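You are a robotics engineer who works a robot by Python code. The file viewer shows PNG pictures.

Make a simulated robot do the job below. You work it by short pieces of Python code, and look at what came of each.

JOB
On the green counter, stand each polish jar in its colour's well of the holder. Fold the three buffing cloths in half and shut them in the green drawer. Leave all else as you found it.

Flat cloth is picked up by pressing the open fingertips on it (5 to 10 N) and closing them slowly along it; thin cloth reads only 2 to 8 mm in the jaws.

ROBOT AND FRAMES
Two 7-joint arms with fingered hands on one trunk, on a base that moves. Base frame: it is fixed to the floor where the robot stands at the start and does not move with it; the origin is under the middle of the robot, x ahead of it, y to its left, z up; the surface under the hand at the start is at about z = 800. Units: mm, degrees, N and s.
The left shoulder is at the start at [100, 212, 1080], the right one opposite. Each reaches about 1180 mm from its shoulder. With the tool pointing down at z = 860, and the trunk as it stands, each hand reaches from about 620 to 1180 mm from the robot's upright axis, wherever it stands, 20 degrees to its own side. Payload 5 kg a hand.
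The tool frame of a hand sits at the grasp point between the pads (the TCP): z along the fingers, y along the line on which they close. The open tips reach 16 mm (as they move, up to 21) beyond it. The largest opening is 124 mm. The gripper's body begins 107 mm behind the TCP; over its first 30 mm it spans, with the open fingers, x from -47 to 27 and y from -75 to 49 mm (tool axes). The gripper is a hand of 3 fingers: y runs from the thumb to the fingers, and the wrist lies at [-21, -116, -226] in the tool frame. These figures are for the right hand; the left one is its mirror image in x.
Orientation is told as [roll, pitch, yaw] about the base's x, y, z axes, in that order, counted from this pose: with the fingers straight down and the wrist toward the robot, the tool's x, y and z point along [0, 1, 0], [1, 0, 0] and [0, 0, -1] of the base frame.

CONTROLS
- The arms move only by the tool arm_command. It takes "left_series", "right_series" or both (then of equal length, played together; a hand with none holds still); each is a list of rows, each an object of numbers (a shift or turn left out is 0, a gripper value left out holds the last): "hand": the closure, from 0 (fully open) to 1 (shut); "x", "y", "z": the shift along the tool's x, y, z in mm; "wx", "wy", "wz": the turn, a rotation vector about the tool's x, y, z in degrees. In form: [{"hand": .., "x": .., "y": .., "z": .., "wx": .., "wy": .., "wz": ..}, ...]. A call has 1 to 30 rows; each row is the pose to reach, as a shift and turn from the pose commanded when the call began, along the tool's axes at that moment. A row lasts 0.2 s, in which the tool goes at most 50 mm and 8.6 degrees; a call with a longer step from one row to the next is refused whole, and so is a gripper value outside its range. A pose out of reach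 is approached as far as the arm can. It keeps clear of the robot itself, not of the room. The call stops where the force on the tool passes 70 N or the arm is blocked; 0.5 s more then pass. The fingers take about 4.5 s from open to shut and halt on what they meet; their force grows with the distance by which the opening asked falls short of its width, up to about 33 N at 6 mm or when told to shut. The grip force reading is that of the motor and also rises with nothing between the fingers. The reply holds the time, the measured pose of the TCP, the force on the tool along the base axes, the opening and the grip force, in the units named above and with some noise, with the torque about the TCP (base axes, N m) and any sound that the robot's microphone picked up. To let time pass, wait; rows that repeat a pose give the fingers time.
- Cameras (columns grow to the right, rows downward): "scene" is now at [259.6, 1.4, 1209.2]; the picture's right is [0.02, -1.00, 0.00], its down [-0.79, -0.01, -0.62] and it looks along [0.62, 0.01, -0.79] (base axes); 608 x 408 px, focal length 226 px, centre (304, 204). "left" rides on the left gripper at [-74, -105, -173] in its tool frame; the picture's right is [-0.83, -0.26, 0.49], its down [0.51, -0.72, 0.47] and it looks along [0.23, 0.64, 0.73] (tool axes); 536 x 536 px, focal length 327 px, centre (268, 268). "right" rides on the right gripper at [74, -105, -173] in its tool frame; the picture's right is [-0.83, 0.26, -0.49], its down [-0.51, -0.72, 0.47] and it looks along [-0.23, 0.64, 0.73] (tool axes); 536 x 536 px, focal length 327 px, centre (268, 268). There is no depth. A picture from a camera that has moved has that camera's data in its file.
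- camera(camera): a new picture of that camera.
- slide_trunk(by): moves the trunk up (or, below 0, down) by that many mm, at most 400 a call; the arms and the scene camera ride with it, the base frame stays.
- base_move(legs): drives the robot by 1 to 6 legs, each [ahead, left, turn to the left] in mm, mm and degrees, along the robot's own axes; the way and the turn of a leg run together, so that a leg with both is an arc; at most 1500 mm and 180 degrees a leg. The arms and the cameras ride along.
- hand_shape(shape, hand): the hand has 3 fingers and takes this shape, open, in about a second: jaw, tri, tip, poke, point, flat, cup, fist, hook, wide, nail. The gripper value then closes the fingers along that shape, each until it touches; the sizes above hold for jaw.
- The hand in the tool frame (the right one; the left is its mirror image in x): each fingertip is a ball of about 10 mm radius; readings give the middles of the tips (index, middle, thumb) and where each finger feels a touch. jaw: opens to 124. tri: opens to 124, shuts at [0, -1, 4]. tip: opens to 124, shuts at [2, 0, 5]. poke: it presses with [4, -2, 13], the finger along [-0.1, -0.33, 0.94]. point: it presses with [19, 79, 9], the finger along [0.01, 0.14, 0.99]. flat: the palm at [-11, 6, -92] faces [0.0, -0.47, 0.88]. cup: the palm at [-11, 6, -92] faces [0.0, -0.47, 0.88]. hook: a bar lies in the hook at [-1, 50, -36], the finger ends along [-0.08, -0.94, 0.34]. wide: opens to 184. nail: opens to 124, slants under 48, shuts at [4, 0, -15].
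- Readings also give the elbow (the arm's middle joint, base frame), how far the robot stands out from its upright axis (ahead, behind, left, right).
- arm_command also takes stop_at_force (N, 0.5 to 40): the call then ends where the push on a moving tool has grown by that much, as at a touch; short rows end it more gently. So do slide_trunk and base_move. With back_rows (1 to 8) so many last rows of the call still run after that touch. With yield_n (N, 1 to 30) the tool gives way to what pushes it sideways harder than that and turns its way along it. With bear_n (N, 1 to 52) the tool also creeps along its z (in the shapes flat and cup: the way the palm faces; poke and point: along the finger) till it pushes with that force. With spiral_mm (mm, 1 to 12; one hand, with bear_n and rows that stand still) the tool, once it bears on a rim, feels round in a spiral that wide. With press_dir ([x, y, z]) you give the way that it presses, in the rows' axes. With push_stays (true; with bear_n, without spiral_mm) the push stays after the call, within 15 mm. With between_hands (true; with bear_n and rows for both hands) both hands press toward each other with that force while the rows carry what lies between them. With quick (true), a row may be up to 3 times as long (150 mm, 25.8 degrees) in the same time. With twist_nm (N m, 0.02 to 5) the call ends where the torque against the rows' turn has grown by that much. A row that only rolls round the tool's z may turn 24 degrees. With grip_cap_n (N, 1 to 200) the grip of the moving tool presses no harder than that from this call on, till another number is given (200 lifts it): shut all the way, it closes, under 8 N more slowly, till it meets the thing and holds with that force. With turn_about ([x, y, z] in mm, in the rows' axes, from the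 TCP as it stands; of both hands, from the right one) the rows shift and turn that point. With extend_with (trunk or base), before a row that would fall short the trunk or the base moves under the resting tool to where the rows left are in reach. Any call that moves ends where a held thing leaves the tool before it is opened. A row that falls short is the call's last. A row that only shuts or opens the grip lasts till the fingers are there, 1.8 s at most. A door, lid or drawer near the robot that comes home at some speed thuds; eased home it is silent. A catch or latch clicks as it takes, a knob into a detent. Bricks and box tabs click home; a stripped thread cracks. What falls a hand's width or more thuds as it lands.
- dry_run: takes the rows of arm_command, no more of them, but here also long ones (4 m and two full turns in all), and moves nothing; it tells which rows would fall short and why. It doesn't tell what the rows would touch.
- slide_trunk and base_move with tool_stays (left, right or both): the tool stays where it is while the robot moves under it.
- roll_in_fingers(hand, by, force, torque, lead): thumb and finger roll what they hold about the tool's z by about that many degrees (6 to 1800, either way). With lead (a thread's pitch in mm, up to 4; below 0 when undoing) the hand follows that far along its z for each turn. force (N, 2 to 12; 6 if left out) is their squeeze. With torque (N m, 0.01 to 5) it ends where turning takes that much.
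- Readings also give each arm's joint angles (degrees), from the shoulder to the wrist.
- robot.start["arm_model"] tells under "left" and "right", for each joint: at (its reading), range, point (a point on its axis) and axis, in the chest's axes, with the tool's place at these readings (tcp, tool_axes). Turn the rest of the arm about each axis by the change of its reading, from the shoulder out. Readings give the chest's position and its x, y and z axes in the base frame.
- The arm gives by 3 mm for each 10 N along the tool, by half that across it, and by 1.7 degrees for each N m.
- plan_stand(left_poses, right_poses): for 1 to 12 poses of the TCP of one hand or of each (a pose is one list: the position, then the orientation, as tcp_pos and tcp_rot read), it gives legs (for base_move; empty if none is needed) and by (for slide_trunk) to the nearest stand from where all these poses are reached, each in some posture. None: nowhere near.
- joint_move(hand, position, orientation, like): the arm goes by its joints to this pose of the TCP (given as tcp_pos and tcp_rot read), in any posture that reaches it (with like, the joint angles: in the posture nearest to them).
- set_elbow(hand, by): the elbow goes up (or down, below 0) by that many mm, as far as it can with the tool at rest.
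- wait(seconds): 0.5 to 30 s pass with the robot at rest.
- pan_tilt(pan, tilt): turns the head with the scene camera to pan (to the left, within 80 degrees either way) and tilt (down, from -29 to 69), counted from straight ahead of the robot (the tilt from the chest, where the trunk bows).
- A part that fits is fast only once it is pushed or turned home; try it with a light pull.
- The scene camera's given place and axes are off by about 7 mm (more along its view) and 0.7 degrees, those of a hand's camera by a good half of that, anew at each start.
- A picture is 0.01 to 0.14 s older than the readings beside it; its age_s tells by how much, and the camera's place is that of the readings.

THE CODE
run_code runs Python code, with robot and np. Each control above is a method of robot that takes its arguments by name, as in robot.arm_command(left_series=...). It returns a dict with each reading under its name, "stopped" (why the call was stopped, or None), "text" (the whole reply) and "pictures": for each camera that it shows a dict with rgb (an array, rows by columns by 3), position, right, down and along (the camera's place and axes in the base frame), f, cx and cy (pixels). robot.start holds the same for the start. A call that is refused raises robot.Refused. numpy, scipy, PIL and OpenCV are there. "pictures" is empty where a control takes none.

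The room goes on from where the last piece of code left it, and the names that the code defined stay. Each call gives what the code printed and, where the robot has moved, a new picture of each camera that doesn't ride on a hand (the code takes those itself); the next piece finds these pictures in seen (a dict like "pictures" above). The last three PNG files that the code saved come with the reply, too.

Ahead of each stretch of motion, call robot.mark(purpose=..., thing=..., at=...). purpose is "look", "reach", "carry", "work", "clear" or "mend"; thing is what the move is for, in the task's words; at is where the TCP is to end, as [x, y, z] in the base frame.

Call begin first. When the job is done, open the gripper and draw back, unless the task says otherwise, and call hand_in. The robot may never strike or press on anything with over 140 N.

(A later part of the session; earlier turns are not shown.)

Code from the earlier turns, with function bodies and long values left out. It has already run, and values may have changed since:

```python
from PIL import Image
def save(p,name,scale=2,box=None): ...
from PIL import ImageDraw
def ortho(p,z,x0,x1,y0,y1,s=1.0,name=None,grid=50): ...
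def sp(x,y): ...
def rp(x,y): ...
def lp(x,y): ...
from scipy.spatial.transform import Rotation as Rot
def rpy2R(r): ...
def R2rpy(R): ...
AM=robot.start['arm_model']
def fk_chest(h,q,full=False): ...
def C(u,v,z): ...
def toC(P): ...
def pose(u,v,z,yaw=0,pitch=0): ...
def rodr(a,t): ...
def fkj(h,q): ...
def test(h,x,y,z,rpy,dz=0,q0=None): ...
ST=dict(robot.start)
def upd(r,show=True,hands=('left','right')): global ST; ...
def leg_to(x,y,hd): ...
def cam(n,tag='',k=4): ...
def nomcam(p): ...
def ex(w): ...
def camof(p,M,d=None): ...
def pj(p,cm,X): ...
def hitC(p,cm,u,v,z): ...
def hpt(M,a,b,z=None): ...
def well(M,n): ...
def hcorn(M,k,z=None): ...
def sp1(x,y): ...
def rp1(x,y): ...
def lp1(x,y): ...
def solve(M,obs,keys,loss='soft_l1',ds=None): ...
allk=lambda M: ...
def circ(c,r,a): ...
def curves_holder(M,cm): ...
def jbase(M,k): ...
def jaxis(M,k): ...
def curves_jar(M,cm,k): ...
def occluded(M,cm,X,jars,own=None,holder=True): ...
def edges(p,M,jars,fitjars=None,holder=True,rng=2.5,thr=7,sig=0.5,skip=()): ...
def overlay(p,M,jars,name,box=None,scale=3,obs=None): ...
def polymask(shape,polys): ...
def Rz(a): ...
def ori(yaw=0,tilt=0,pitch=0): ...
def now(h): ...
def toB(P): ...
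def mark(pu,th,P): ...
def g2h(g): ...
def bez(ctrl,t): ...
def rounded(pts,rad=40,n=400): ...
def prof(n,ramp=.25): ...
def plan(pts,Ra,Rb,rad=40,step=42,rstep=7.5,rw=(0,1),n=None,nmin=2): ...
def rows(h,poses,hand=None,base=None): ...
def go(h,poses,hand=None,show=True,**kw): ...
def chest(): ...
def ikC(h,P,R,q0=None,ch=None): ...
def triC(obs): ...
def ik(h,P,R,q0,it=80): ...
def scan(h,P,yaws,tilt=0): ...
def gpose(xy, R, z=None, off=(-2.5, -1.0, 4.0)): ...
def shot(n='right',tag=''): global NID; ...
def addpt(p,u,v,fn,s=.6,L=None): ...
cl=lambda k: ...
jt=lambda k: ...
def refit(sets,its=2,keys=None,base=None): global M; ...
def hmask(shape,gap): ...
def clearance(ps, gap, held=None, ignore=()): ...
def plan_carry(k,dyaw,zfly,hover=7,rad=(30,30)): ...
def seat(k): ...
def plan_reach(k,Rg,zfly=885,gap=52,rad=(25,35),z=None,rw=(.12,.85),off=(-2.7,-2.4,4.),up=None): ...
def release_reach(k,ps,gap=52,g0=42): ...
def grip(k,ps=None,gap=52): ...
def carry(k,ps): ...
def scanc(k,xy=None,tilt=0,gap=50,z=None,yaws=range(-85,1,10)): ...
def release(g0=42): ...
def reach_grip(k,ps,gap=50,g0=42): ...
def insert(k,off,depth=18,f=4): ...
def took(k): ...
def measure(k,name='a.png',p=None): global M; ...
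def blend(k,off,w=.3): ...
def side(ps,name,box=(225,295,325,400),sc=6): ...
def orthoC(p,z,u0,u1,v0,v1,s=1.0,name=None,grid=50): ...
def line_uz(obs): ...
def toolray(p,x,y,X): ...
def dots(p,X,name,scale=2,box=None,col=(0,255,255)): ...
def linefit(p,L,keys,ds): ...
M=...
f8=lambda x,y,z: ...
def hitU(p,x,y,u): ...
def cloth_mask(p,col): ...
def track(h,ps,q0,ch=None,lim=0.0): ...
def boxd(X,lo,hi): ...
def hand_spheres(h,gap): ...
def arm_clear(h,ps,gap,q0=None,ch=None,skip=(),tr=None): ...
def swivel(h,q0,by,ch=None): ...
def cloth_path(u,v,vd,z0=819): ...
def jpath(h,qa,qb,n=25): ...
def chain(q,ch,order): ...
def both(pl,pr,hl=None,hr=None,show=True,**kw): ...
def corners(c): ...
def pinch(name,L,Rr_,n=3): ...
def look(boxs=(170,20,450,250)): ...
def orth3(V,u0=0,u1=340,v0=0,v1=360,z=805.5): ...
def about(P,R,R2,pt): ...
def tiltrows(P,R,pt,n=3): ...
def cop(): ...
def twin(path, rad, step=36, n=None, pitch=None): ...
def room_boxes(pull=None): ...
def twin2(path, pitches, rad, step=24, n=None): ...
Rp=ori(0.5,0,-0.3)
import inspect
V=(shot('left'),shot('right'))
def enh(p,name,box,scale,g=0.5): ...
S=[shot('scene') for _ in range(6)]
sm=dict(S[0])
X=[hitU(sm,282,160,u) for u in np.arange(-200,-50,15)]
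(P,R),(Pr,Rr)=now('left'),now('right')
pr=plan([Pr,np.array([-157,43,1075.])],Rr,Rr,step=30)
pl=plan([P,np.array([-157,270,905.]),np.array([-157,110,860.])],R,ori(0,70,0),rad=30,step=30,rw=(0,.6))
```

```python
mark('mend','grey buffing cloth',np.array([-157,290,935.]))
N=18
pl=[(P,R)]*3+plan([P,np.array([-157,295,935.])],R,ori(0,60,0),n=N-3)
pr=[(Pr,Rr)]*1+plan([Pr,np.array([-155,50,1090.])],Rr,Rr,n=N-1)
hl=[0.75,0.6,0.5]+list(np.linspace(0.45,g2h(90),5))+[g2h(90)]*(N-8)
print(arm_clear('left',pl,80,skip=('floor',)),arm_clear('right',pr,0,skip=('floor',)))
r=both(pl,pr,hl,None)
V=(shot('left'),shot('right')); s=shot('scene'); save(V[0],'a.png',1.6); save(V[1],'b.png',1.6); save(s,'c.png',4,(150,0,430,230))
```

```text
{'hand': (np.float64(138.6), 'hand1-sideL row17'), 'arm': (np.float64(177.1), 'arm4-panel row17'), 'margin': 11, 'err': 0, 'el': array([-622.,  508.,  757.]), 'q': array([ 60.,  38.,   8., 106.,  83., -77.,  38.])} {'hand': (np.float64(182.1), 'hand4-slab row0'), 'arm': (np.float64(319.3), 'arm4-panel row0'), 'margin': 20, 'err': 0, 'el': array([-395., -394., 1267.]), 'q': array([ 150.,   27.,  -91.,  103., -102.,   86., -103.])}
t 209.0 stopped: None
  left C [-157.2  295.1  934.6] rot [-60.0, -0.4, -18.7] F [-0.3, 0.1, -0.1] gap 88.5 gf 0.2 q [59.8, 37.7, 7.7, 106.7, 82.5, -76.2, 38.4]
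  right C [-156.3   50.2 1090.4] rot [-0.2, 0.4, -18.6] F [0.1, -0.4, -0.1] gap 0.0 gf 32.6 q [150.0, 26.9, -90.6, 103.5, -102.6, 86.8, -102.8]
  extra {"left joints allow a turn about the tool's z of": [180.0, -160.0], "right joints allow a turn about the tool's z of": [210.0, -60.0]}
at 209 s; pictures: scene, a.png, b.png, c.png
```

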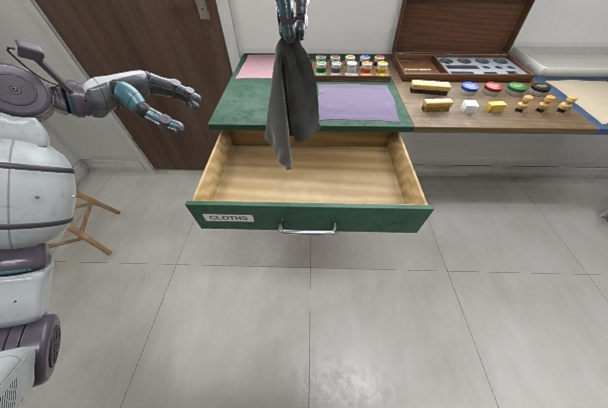

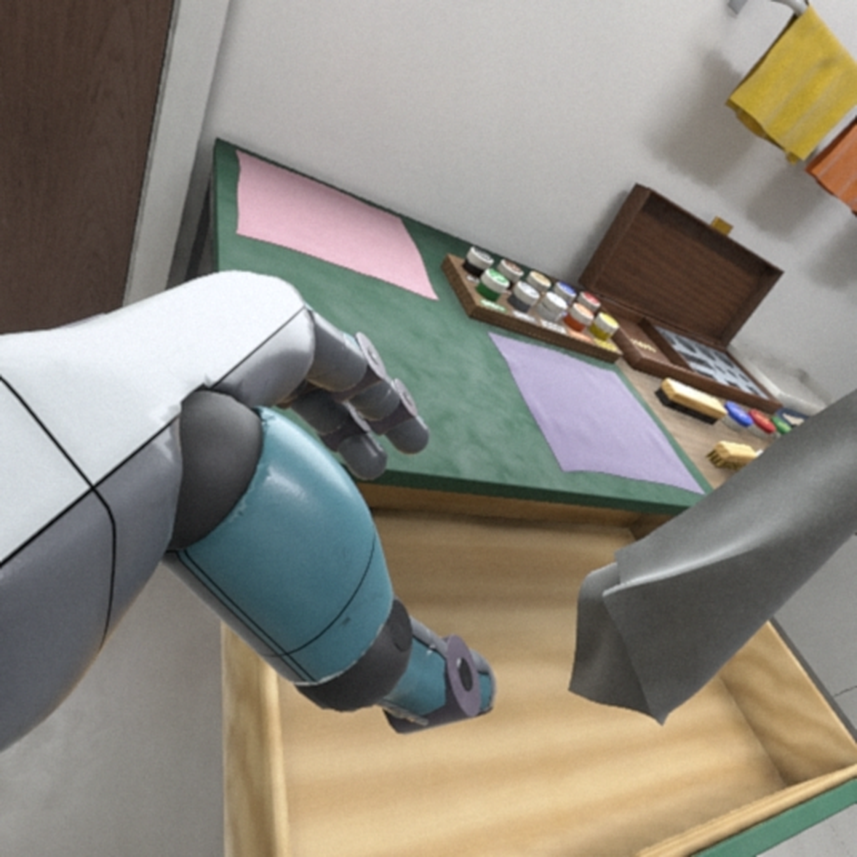

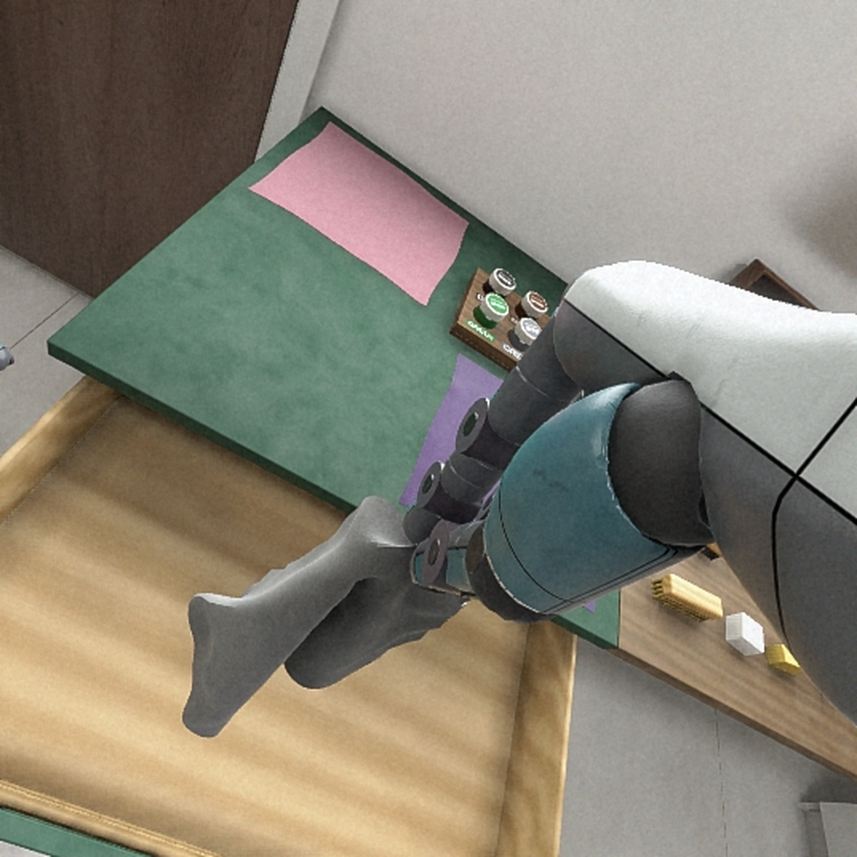

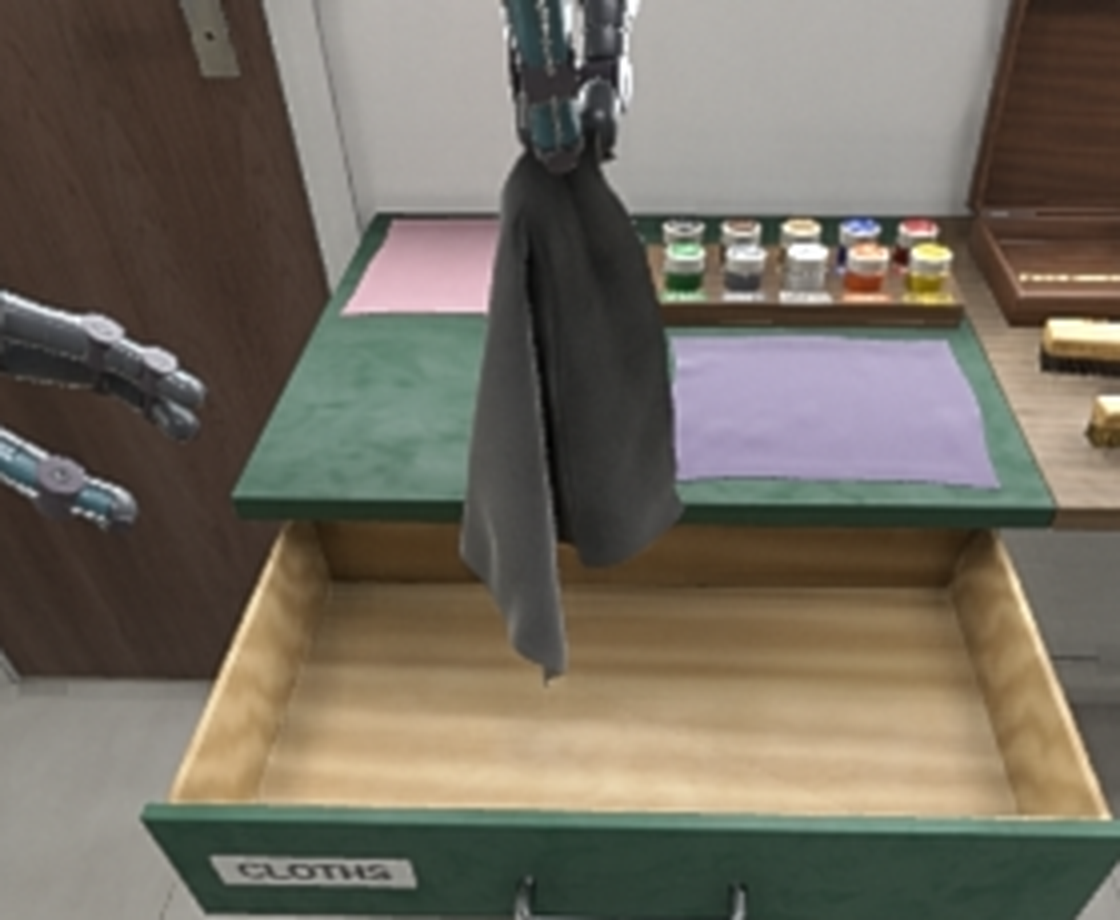

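```python
def avg(n,k=5):
    S=[shot(n) for _ in range(k)]; m=dict(S[-1]); m['rgb']=np.mean([x['rgb'] for x in S],0).astype(np.uint8); return m
def grid(p,name,box,scale,gain=1.5,st=10):
    a=np.clip(p['rgb'].astype(float)*gain,0,255).astype(np.uint8)
    im=Image.fromarray(a).crop(box); im=im.resize((int(im.width*scale),int(im.height*scale)),Image.BICUBIC); d=ImageDraw.Draw(im)
    for x in range(-(-box[0]//st)*st,box[2],st): d.line([((x-box[0])*scale,0),((x-box[0])*scale,8)],fill=(255,0,0)); d.text(((x-box[0])*scale+2,8),str(x),fill=(255,0,0))
    for y in range(-(-box[1]//st)*st,box[3],st): d.line([(0,(y-box[1])*scale),(8,(y-box[1])*scale)],fill=(255,0,0)); d.text((10,(y-box[1])*scale-5),str(y),fill=(255,0,0))
    im.save(name)
L_,R_,S_=avg('left'),avg('right'),avg('scene')
grid(L_,'a.png',(340,290,500,460),6); grid(R_,'b.png',(100,295,310,470),5); grid(S_,'c.png',(250,90,335,180),11,2)
```

```text
at 211 s; pictures: a.png, b.png, c.png
```

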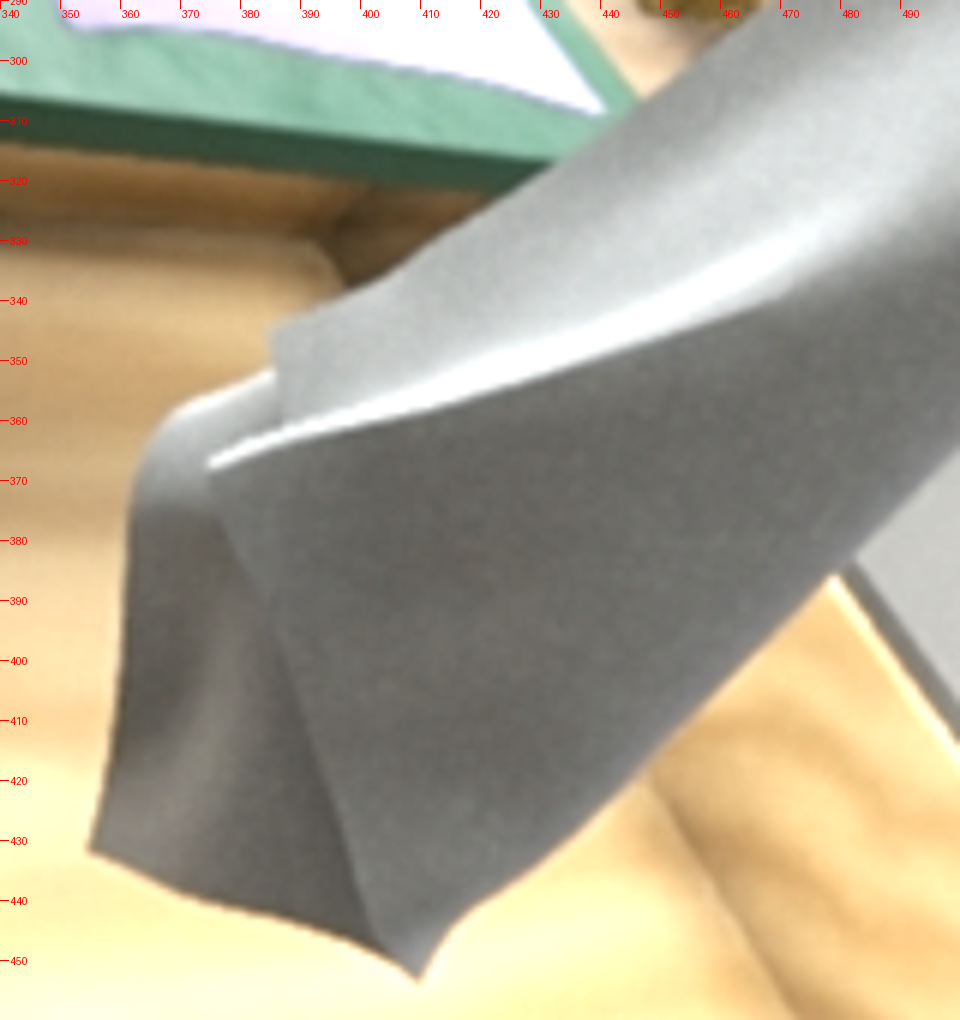

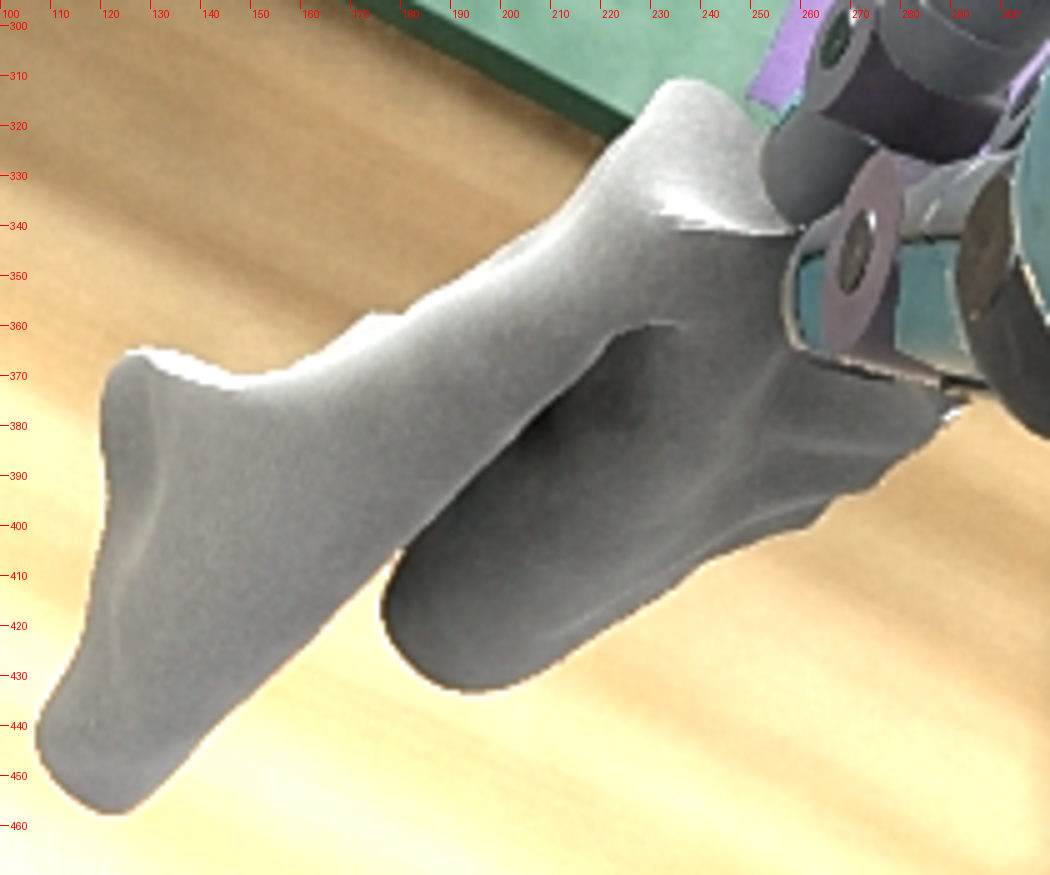

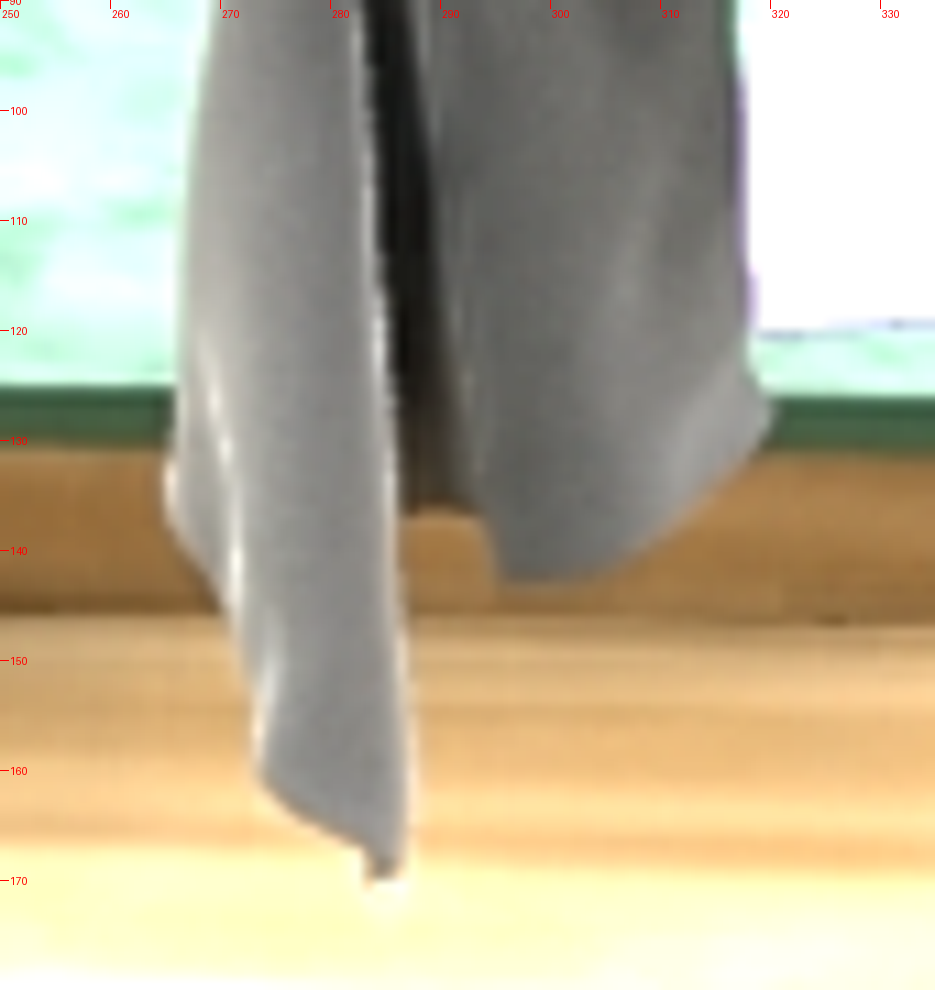

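```python
print('A',triC([(L_,385,345),(R_,174,357.5)]))
print('B',triC([(L_,374.5,367.5),(R_,126,366),(S_,265,136)]))
print('C',triC([(L_,410,453),(R_,113,452),(S_,280,165)]))
print('D',triC([(L_,354.5,432),(S_,283.5,170.5)]))
G=now('right')[0]+[0,0,-5]
R0_,o=camof(L_,M); d=R0_@np.array([(385-L_['cx'])/L_['f'],(345-L_['cy'])/L_['f'],1]); d/=np.linalg.norm(d)
X=[o+d*t for t in np.arange(330,520,15)]
for x in X: print(np.round(x),round(np.linalg.norm(x-G)),np.round(pj(R_,camof(R_,M),x[None])[0]),np.round(pj(S_,camof(S_,M),x[None])[0]))
print(o)
```

```text
A (array([-117.43,   77.72,  869.05]), array([0.4, 0.4]))
B (array([-150.09,  122.01,  870.79]), array([2.2, 1.5, 3.4]))
C (array([-222.93,   83.68,  834.99]), array([1.1, 2.3, 2.3]))
D (array([-178.72,   82.13,  773.75]), array([1.5, 1.5]))
[-150.  150.  916.] 197 [105. 342.] [252. 119.]
[-145.  138.  908.] 198 [119. 345.] [258. 120.]
[-140.  126.  901.] 200 [131. 348.] [263. 122.]
[-134.  114.  893.] 204 [142. 351.] [269. 124.]
[-129.  103.  885.] 209 [153. 353.] [274. 125.]
[-124.   91.  878.] 214 [163. 356.] [279. 127.]
[-118.   79.  870.] 221 [173. 358.] [284. 128.]
[-113.   67.  862.] 228 [182. 360.] [289. 130.]
[-108.   56.  855.] 236 [190. 362.] [293. 131.]
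[-103.   44.  847.] 245 [198. 364.] [298. 133.]
[-97.  32. 839.] 254 [205. 366.] [302. 134.]
[-92.  20. 832.] 264 [213. 367.] [306. 135.]
[-87.   9. 824.] 274 [219. 369.] [310. 137.]
[-266.28  408.3  1084.9 ]
at 211 s; pictures: none, as the robot has not moved
```

```python
def ray(p,x,y):
    R,o=camof(p,M); d=R@np.array([(x-p['cx'])/p['f'],(y-p['cy'])/p['f'],1]); return o,d/np.linalg.norm(d)
sil=np.array([(136,265),(130,265.7),(120,266.3),(110,267),(100,268),(90,269.3)])[::-1]
for xy in [(375,367.5),(390,362.5),(405,359),(420,355),(440,349)]:
    o,d=ray(L_,*xy); X=o+d*np.arange(300,450,.5)[:,None]; q=pj(S_,camof(S_,M),X)
    e=q[:,0]-np.interp(q[:,1],sil[:,0],sil[:,1]); i=np.argmin(abs(e)); print(xy,np.round(X[i]),np.round(q[i]),np.round(pj(R_,camof(R_,M),X[i][None])[0]))
print('valley',triC([(L_,387,360),(R_,152,370)]),triC([(L_,387,360),(R_,160,367)]))
print('near layer',[np.round(triC([(L_,*a),(R_,*b)])[0]) for a,b in [((382,385),(120.5,382)),((390,405),(120,405))]])
P,R=now('left'); Rt=ori(-8,65,0); T=np.array([-152,104,896.])
pl=plan([P,T-Rt[:,2]*70,T],R,Rt,rad=40,step=28,rw=(0,.6)); print(len(pl),arm_clear('left',pl,60,skip=('floor',)))
```

```text
(375, 367.5) [-150.  123.  874.] [265. 134.] [124. 365.]
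(390, 362.5) [-154.  119.  891.] [266. 129.] [128. 366.]
(405, 359) [-158.  116.  906.] [266. 124.] [131. 368.]
(420, 355) [-162.  113.  920.] [266. 120.] [135. 369.]
(440, 349) [-167.  108.  938.] [267. 114.] [140. 371.]
valley (array([-140.69,   94.03,  872.14]), array([1., 1.])) (array([-135.14,   86.8 ,  867.61]), array([1.6, 1.6]))
near layer [array([-166.,  117.,  868.]), array([-183.,  105.,  856.])]
9 {'hand': (np.float64(112.8), 'hand6-slab row8'), 'arm': (np.float64(45.2), 'arm4-panel row8'), 'margin': 35, 'err': 0, 'el': array([-586.,  416.,  712.]), 'q': array([ 62.,  26.,  -6., 109.,  75., -71.,  42.])}
at 211 s; pictures: none, as the robot has not moved
```

```python
Rt=ori(-18,62,0); T=np.array([-160,104,896.])
mark('mend','grey buffing cloth',T)
pl=plan([P,T-Rt[:,2]*60,T],R,Rt,rad=40,step=28,rw=(0,.6)); print(len(pl),arm_clear('left',pl,60,skip=('floor',)))
r=go('left',pl,list(np.linspace(g2h(85),g2h(56),5))+[g2h(56)]*(len(pl)-5))
L_,R_,S_=avg('left',2),avg('right',2),avg('scene',2)
save(L_,'a.png',1.8); grid(R_,'b.png',(0,260,310,480),3.5,1.3,20); grid(S_,'c.png',(200,60,335,180),8,1.6)
```

```text
10 {'hand': (np.float64(116.6), 'hand6-slab row9'), 'arm': (np.float64(43.0), 'arm4-panel row9'), 'margin': 34, 'err': 0, 'el': array([-560.,  422.,  731.]), 'q': array([ 66.,  27.,  -8., 104.,  83., -77.,  34.])}
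t 213.3 stopped: None
  left C [-160.9  103.5  896.1] rot [-61.9, 0.1, -36.9] F [0.0, 0.1, -0.4] gap 56.3 gf 0.0 q [66.1, 26.7, -8.0, 104.5, 82.9, -77.0, 33.7]
  extra {"left joints allow a turn about the tool's z of": [170.0, -180.0]}
at 214 s; pictures: scene, a.png, b.png, c.png
```

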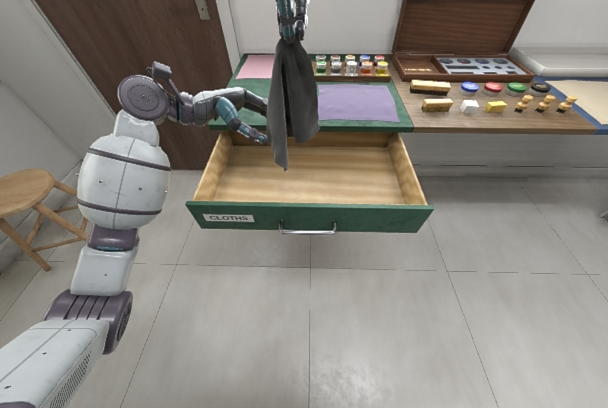

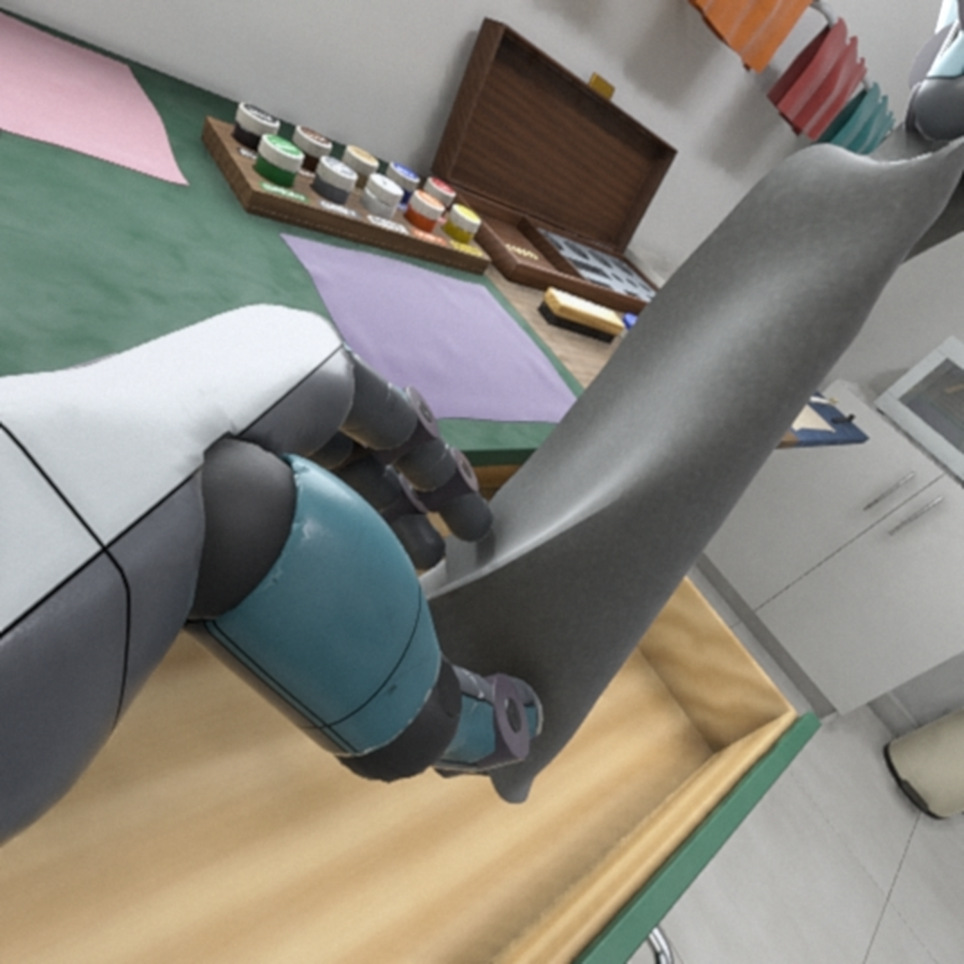

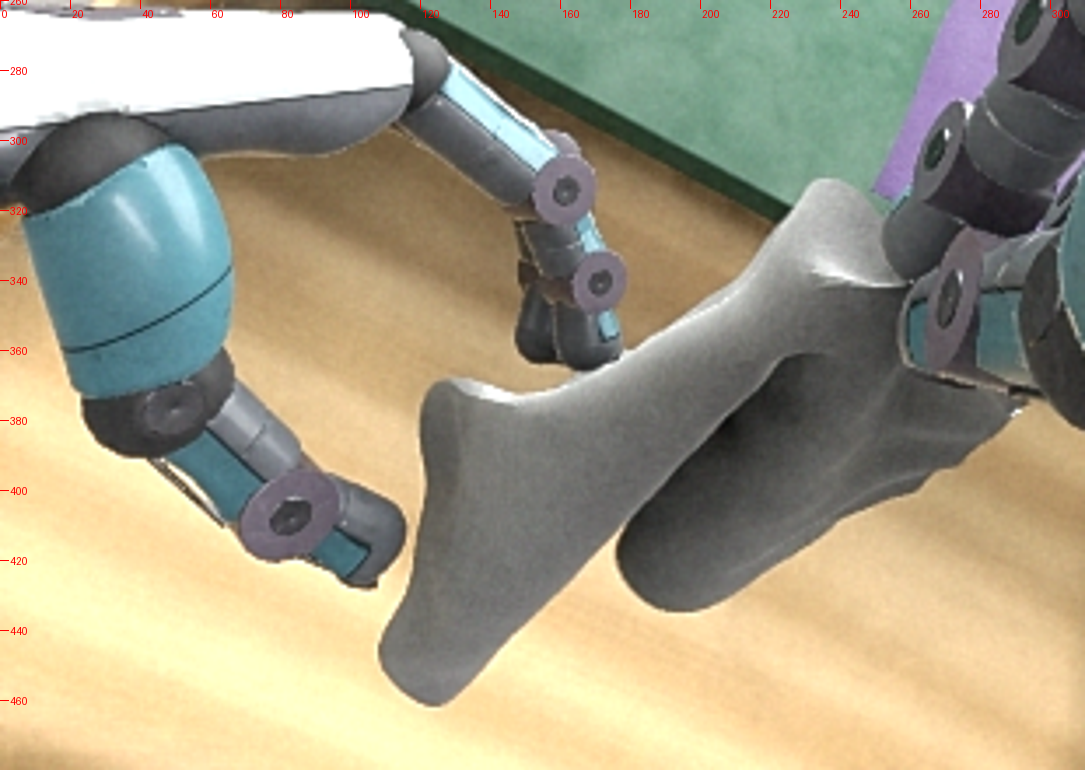

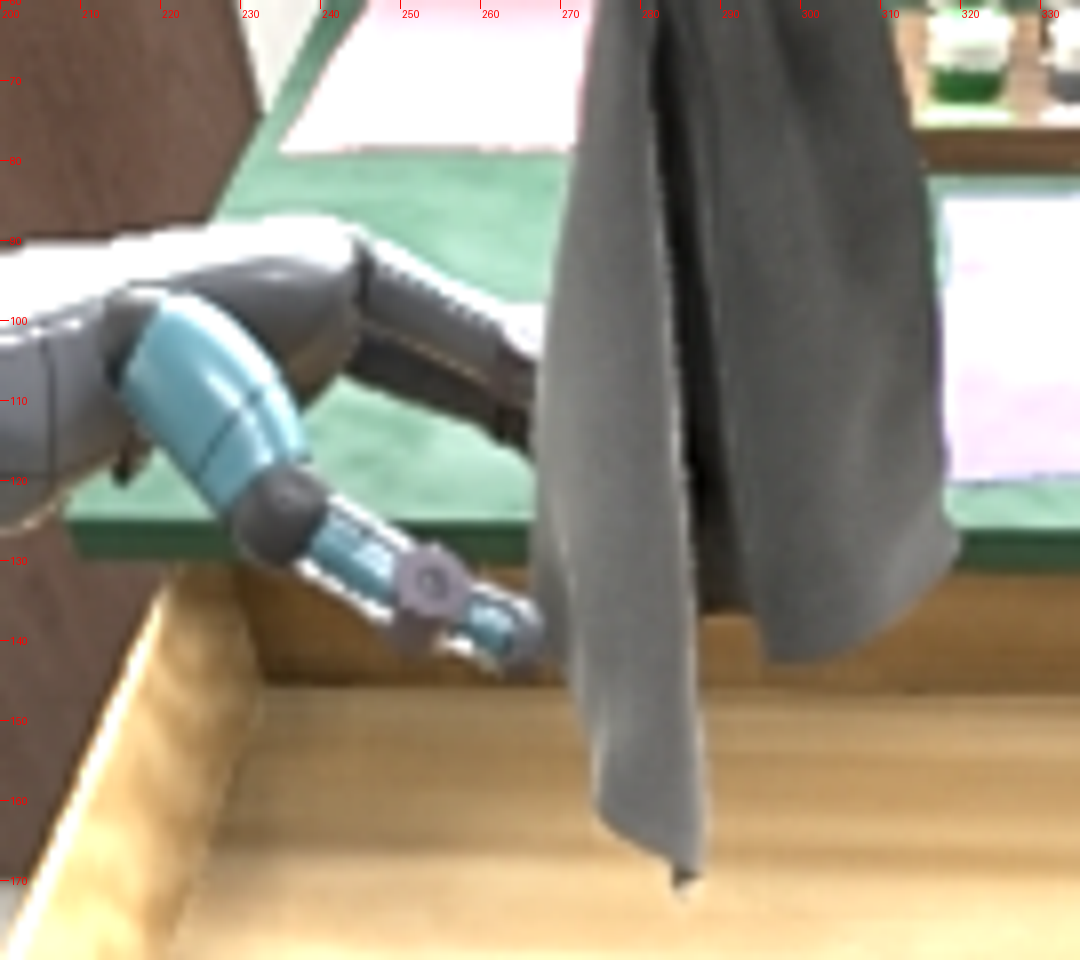

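```python
r=upd(robot.arm_command(left_series=[{'hand':1.0}]*3))
print(ST['left_fingertips'])
L_,R_,S_=avg('left',2),avg('right',2),avg('scene',2)
save(L_,'a.png',1.8); grid(R_,'b.png',(0,260,310,480),3.5,1.3,20); grid(S_,'c.png',(200,60,335,180),8,1.6)
```

```text
t 217.3 stopped: None
  left C [-160.9  103.6  896.3] rot [-61.9, 0.1, -36.9] F [-0.2, 0.2, 0.6] gap 0.0 gf 32.8 q [66.1, 26.7, -8.0, 104.5, 83.0, -77.0, 33.7]
  right C [-156.1   50.3 1090.2] rot [-0.2, 0.4, -18.6] F [0.2, -0.3, -0.8] gap 0.0 gf 32.9 q [150.0, 26.9, -90.6, 103.5, -102.7, 86.7, -102.8]
  extra {'left_mean force': [-0.08, 0.3, -0.07], 'right_mean force': [0.15, -0.52, -0.18], "left joints allow a turn about the tool's z of": [170.0, -180.0]}
[[-9.8, 7.2, 6.3], [17.9, 1.6, 5.4], [1.3, -7.6, 4.1]]
at 218 s; pictures: scene, a.png, b.png, c.png
```

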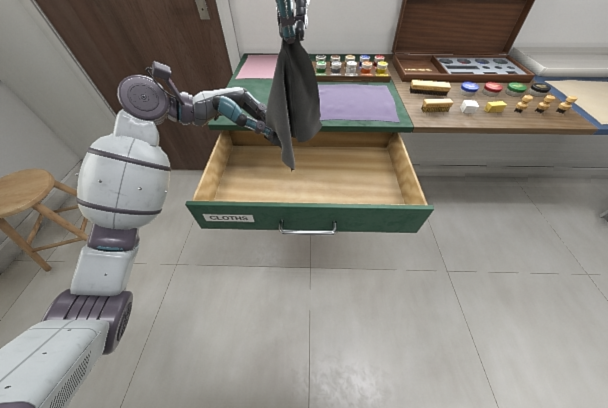

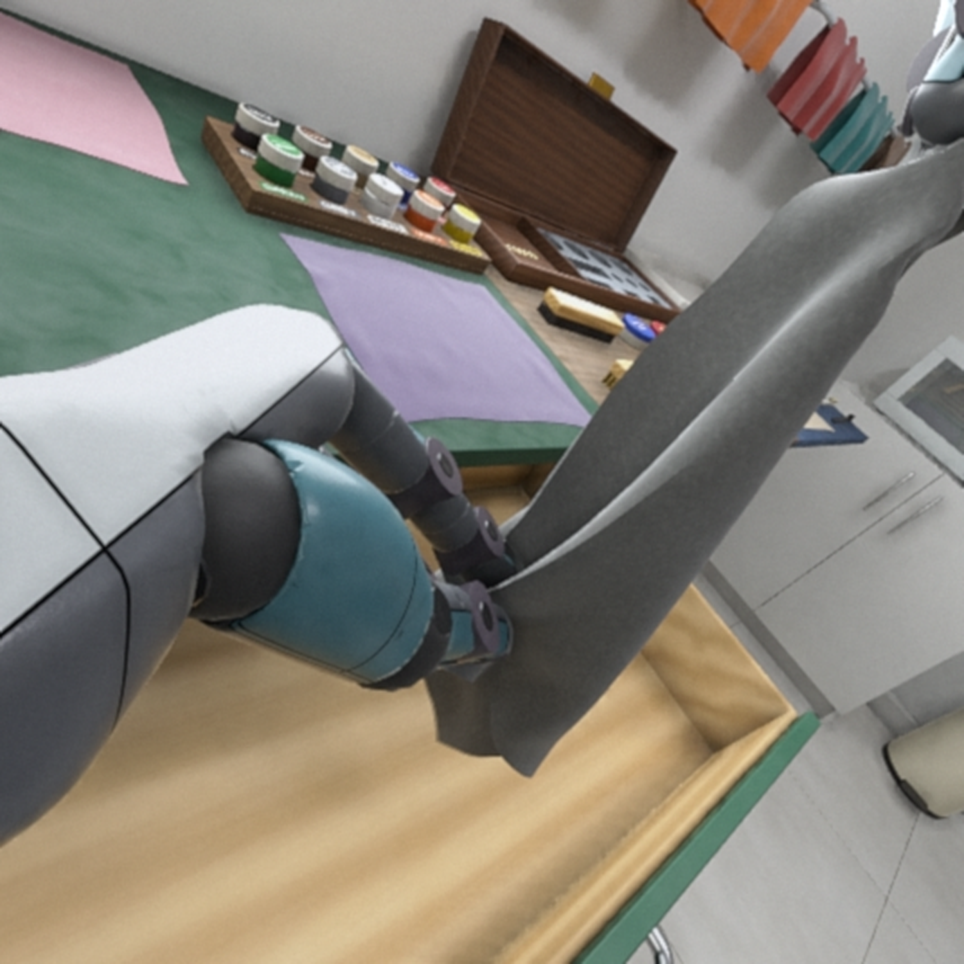

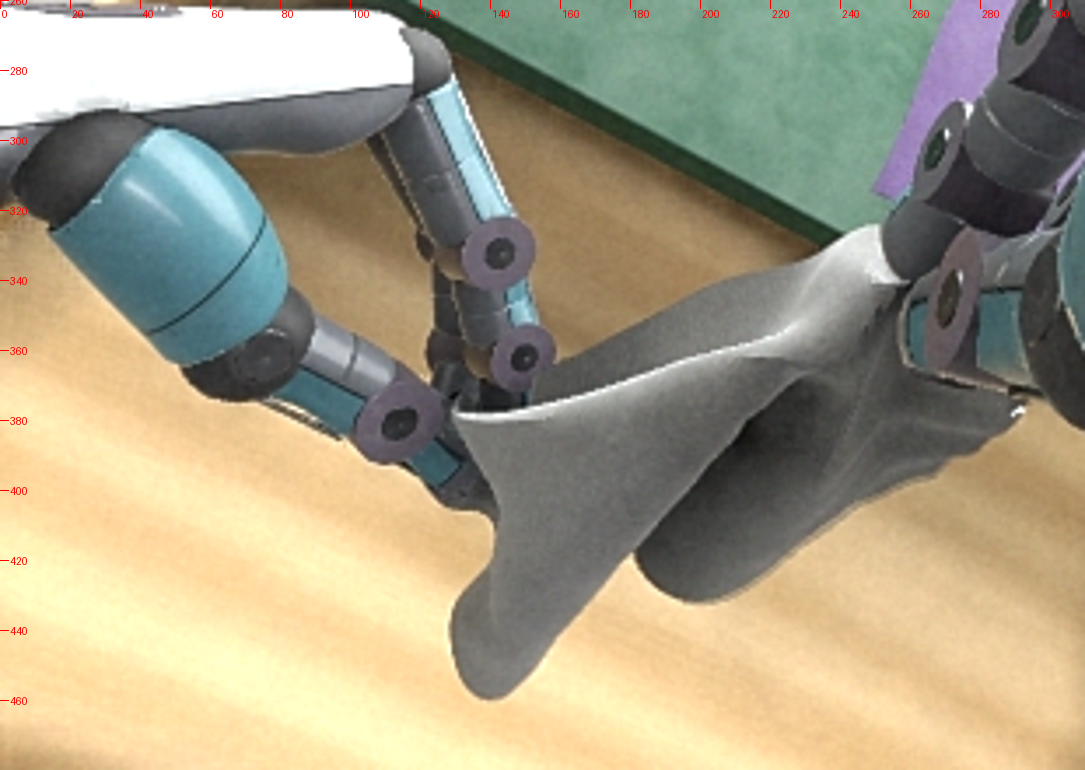

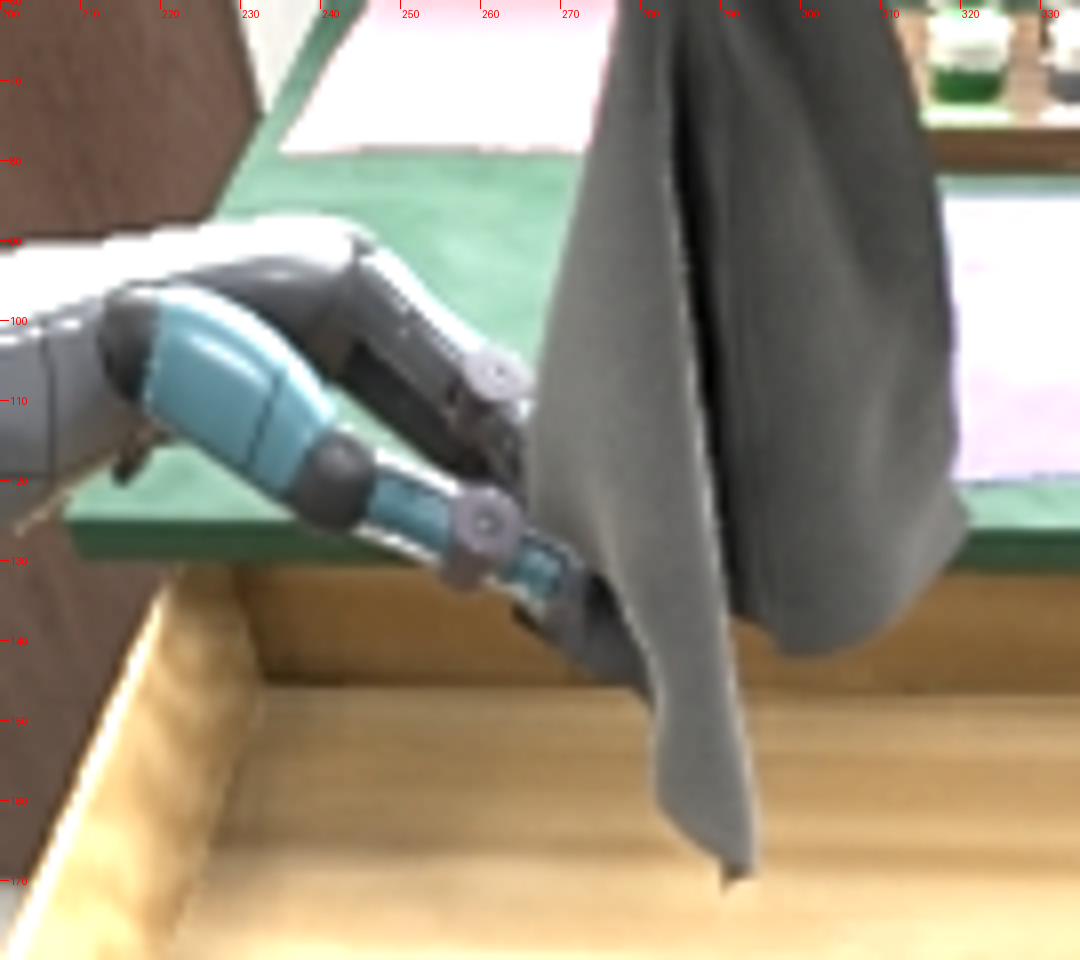

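```python
(P,R),(Pr,Rr)=now('left'),now('right')
N=18; s=prof(N); d0=P-Pr; ph0=np.arctan2(d0[1],-d0[2]); L0=np.hypot(d0[1],d0[2])
m0=(P+Pr)/2; m1=np.array([-82,146,935.])
rvl=Rot.from_matrix(Rp@R.T).as_rotvec(degrees=True); rvr=Rot.from_matrix(Rp@Rr.T).as_rotvec(degrees=True)
pl=[];pr=[]
for x in s:
    ph=ph0+(np.pi/2-ph0)*x; L=L0+(203-L0)*x; d=np.array([d0[0]*(1-x),L*np.sin(ph),-L*np.cos(ph)]); m=m0+(m1-m0)*x
    pl.append((m+d/2,ex(rvl*x)@R)); pr.append((m-d/2,ex(rvr*x)@Rr))
print(arm_clear('left',pl,0,skip=('floor',)),arm_clear('right',pr,0,skip=('floor',)))
mark('mend','grey buffing cloth',m1)
r=both(pl,pr,stop_at_force=None) if False else both(pl,pr)
L_,R_,S_=avg('left',2),avg('right',2),avg('scene',2)
save(L_,'a.png',1.6); save(R_,'b.png',1.6); grid(S_,'c.png',(180,50,340,210),6,1.5)
```

```text
{'hand': (np.float64(116.6), 'hand6-slab row5'), 'arm': (np.float64(47.8), 'arm4-panel row0'), 'margin': 16, 'err': 0, 'el': array([-470.,  500.,  901.]), 'q': array([ 93.,  39., -33., 105.,  44., -99.,  35.])} {'hand': (np.float64(134.6), 'hand1-slab row17'), 'arm': (np.float64(311.4), 'arm4-panel row17'), 'margin': 20, 'err': 0, 'el': array([-364., -387., 1182.]), 'q': array([ 139.,   26.,  -98.,   99., -115.,   76., -103.])}
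t 222.2 stopped: None
  left C [-82.1 247.3 934.1] rot [-0.1, 0.4, -18.3] F [-1.0, -1.8, -0.3] gap 0.0 gf 33.0 q [92.9, 39.2, -32.8, 105.4, 44.1, -99.3, 35.6]
  right C [-81.2  45.7 935. ] rot [0.5, 0.0, -18.0] F [0.7, 1.2, 0.5] gap 0.0 gf 33.4 q [139.5, 26.2, -98.1, 99.1, -114.5, 75.4, -102.5]
  extra {"left joints allow a turn about the tool's z of": [200.0, -140.0], "right joints allow a turn about the tool's z of": [300.0, -50.0]}
at 223 s; pictures: scene, a.png, b.png, c.png
```

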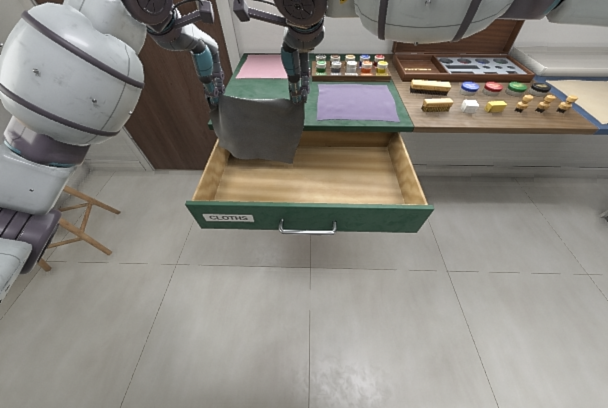

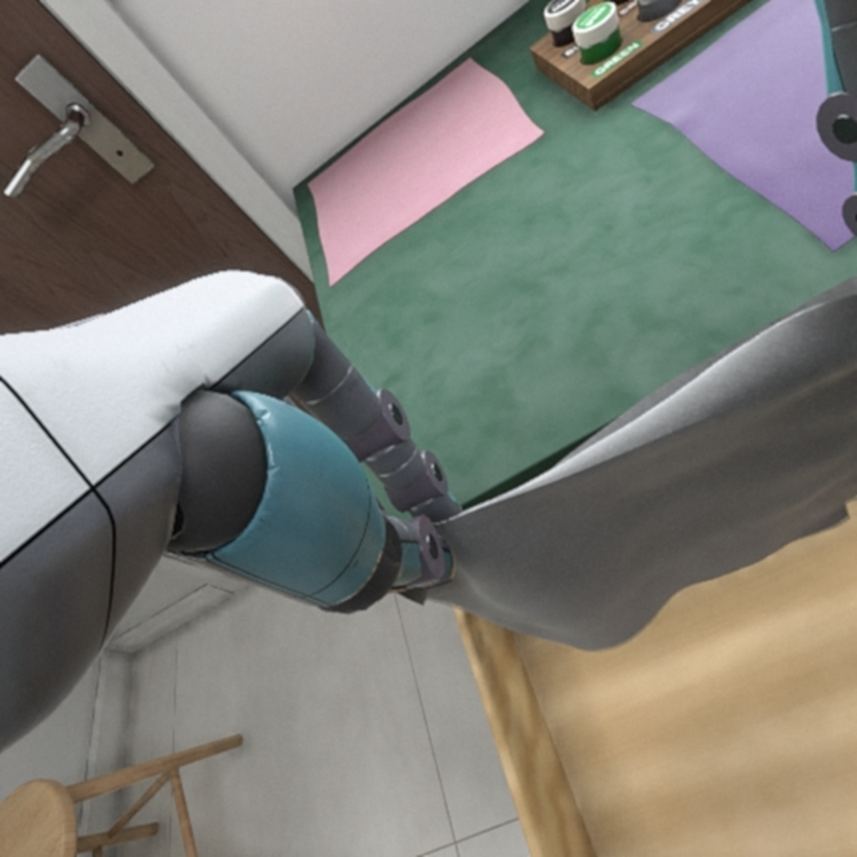

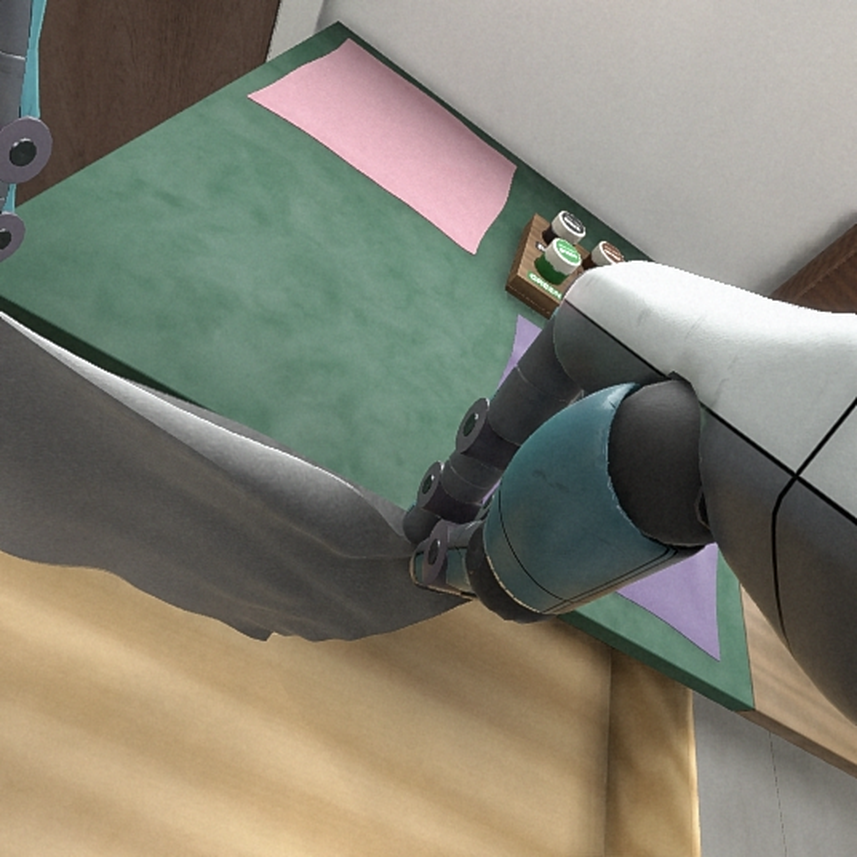

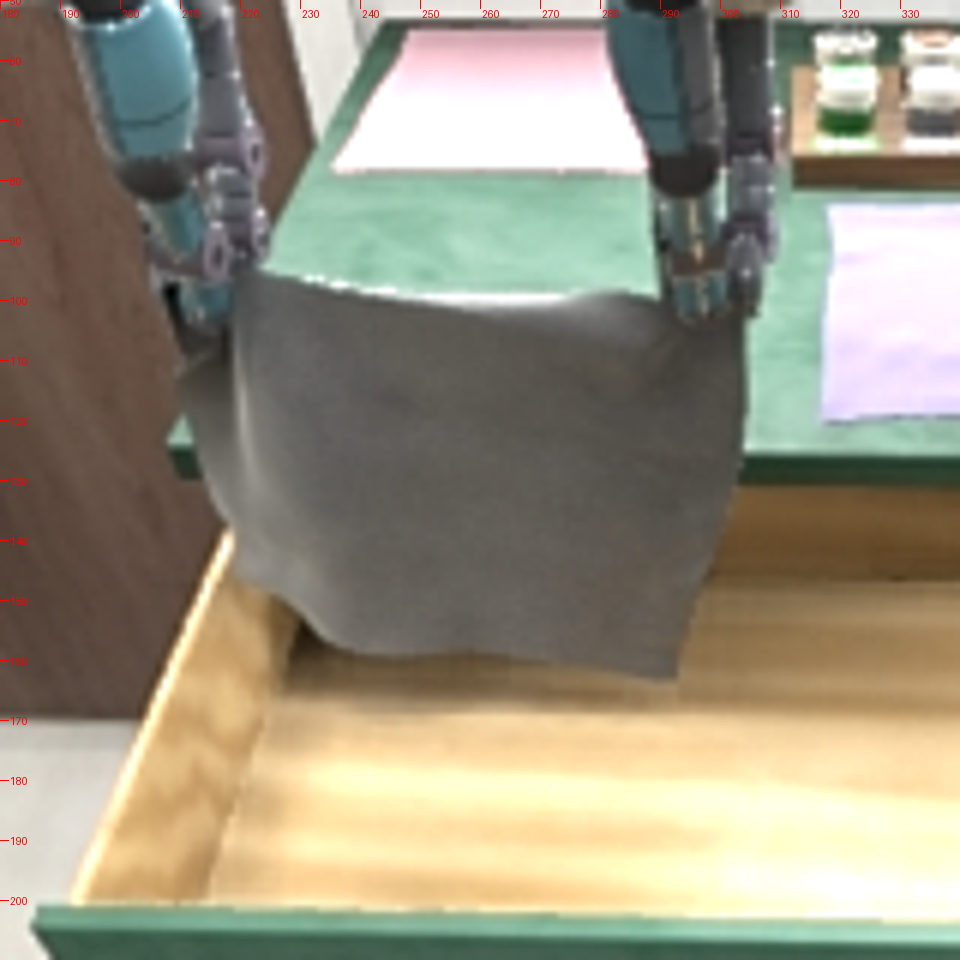

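```python
L_,R_,S_=avg('left',4),avg('right',4),avg('scene',6)
print('BR',triC([(L_,530.6,320.6),(R_,165.6,400),(S_,293,163)]))
for xy in [(219,146),(227,150),(232,156),(240,159),(260,159),(280,161),(209,112)]:
    print(xy,[np.round(hitU(S_,*xy,u)) for u in (-120,-90,-60,-30)])
grid(L_,'a.png',(230,250,536,430),3.6,1.4,20); grid(R_,'b.png',(0,180,310,420),3.5,1.4,20); grid(S_,'c.png',(195,85,275,175),11,1.5)
```

```text
BR (array([-89.52,  62.86, 724.67]), array([1.1, 1.2, 0.3]))
(219, 146) [array([-120.,  269.,  809.]), array([-90., 284., 786.]), array([-60., 300., 763.]), array([-30., 315., 739.])]
(227, 150) [array([-120.,  250.,  796.]), array([-90., 264., 772.]), array([-60., 278., 747.]), array([-30., 292., 723.])]
(232, 156) [array([-120.,  241.,  774.]), array([-90., 254., 748.]), array([-60., 268., 723.]), array([-30., 282., 698.])]
(240, 159) [array([-120.,  219.,  763.]), array([-90., 232., 737.]), array([-60., 244., 711.]), array([-30., 256., 685.])]
(260, 159) [array([-120.,  158.,  764.]), array([-90., 167., 738.]), array([-60., 176., 713.]), array([-30., 185., 687.])]
(280, 161) [array([-120.,   99.,  758.]), array([-90., 104., 732.]), array([-60., 109., 706.]), array([-30., 115., 679.])]
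(209, 112) [array([-120.,  263.,  913.]), array([-90., 278., 896.]), array([-60., 293., 879.]), array([-30., 308., 861.])]
at 223 s; pictures: a.png, b.png, c.png
```

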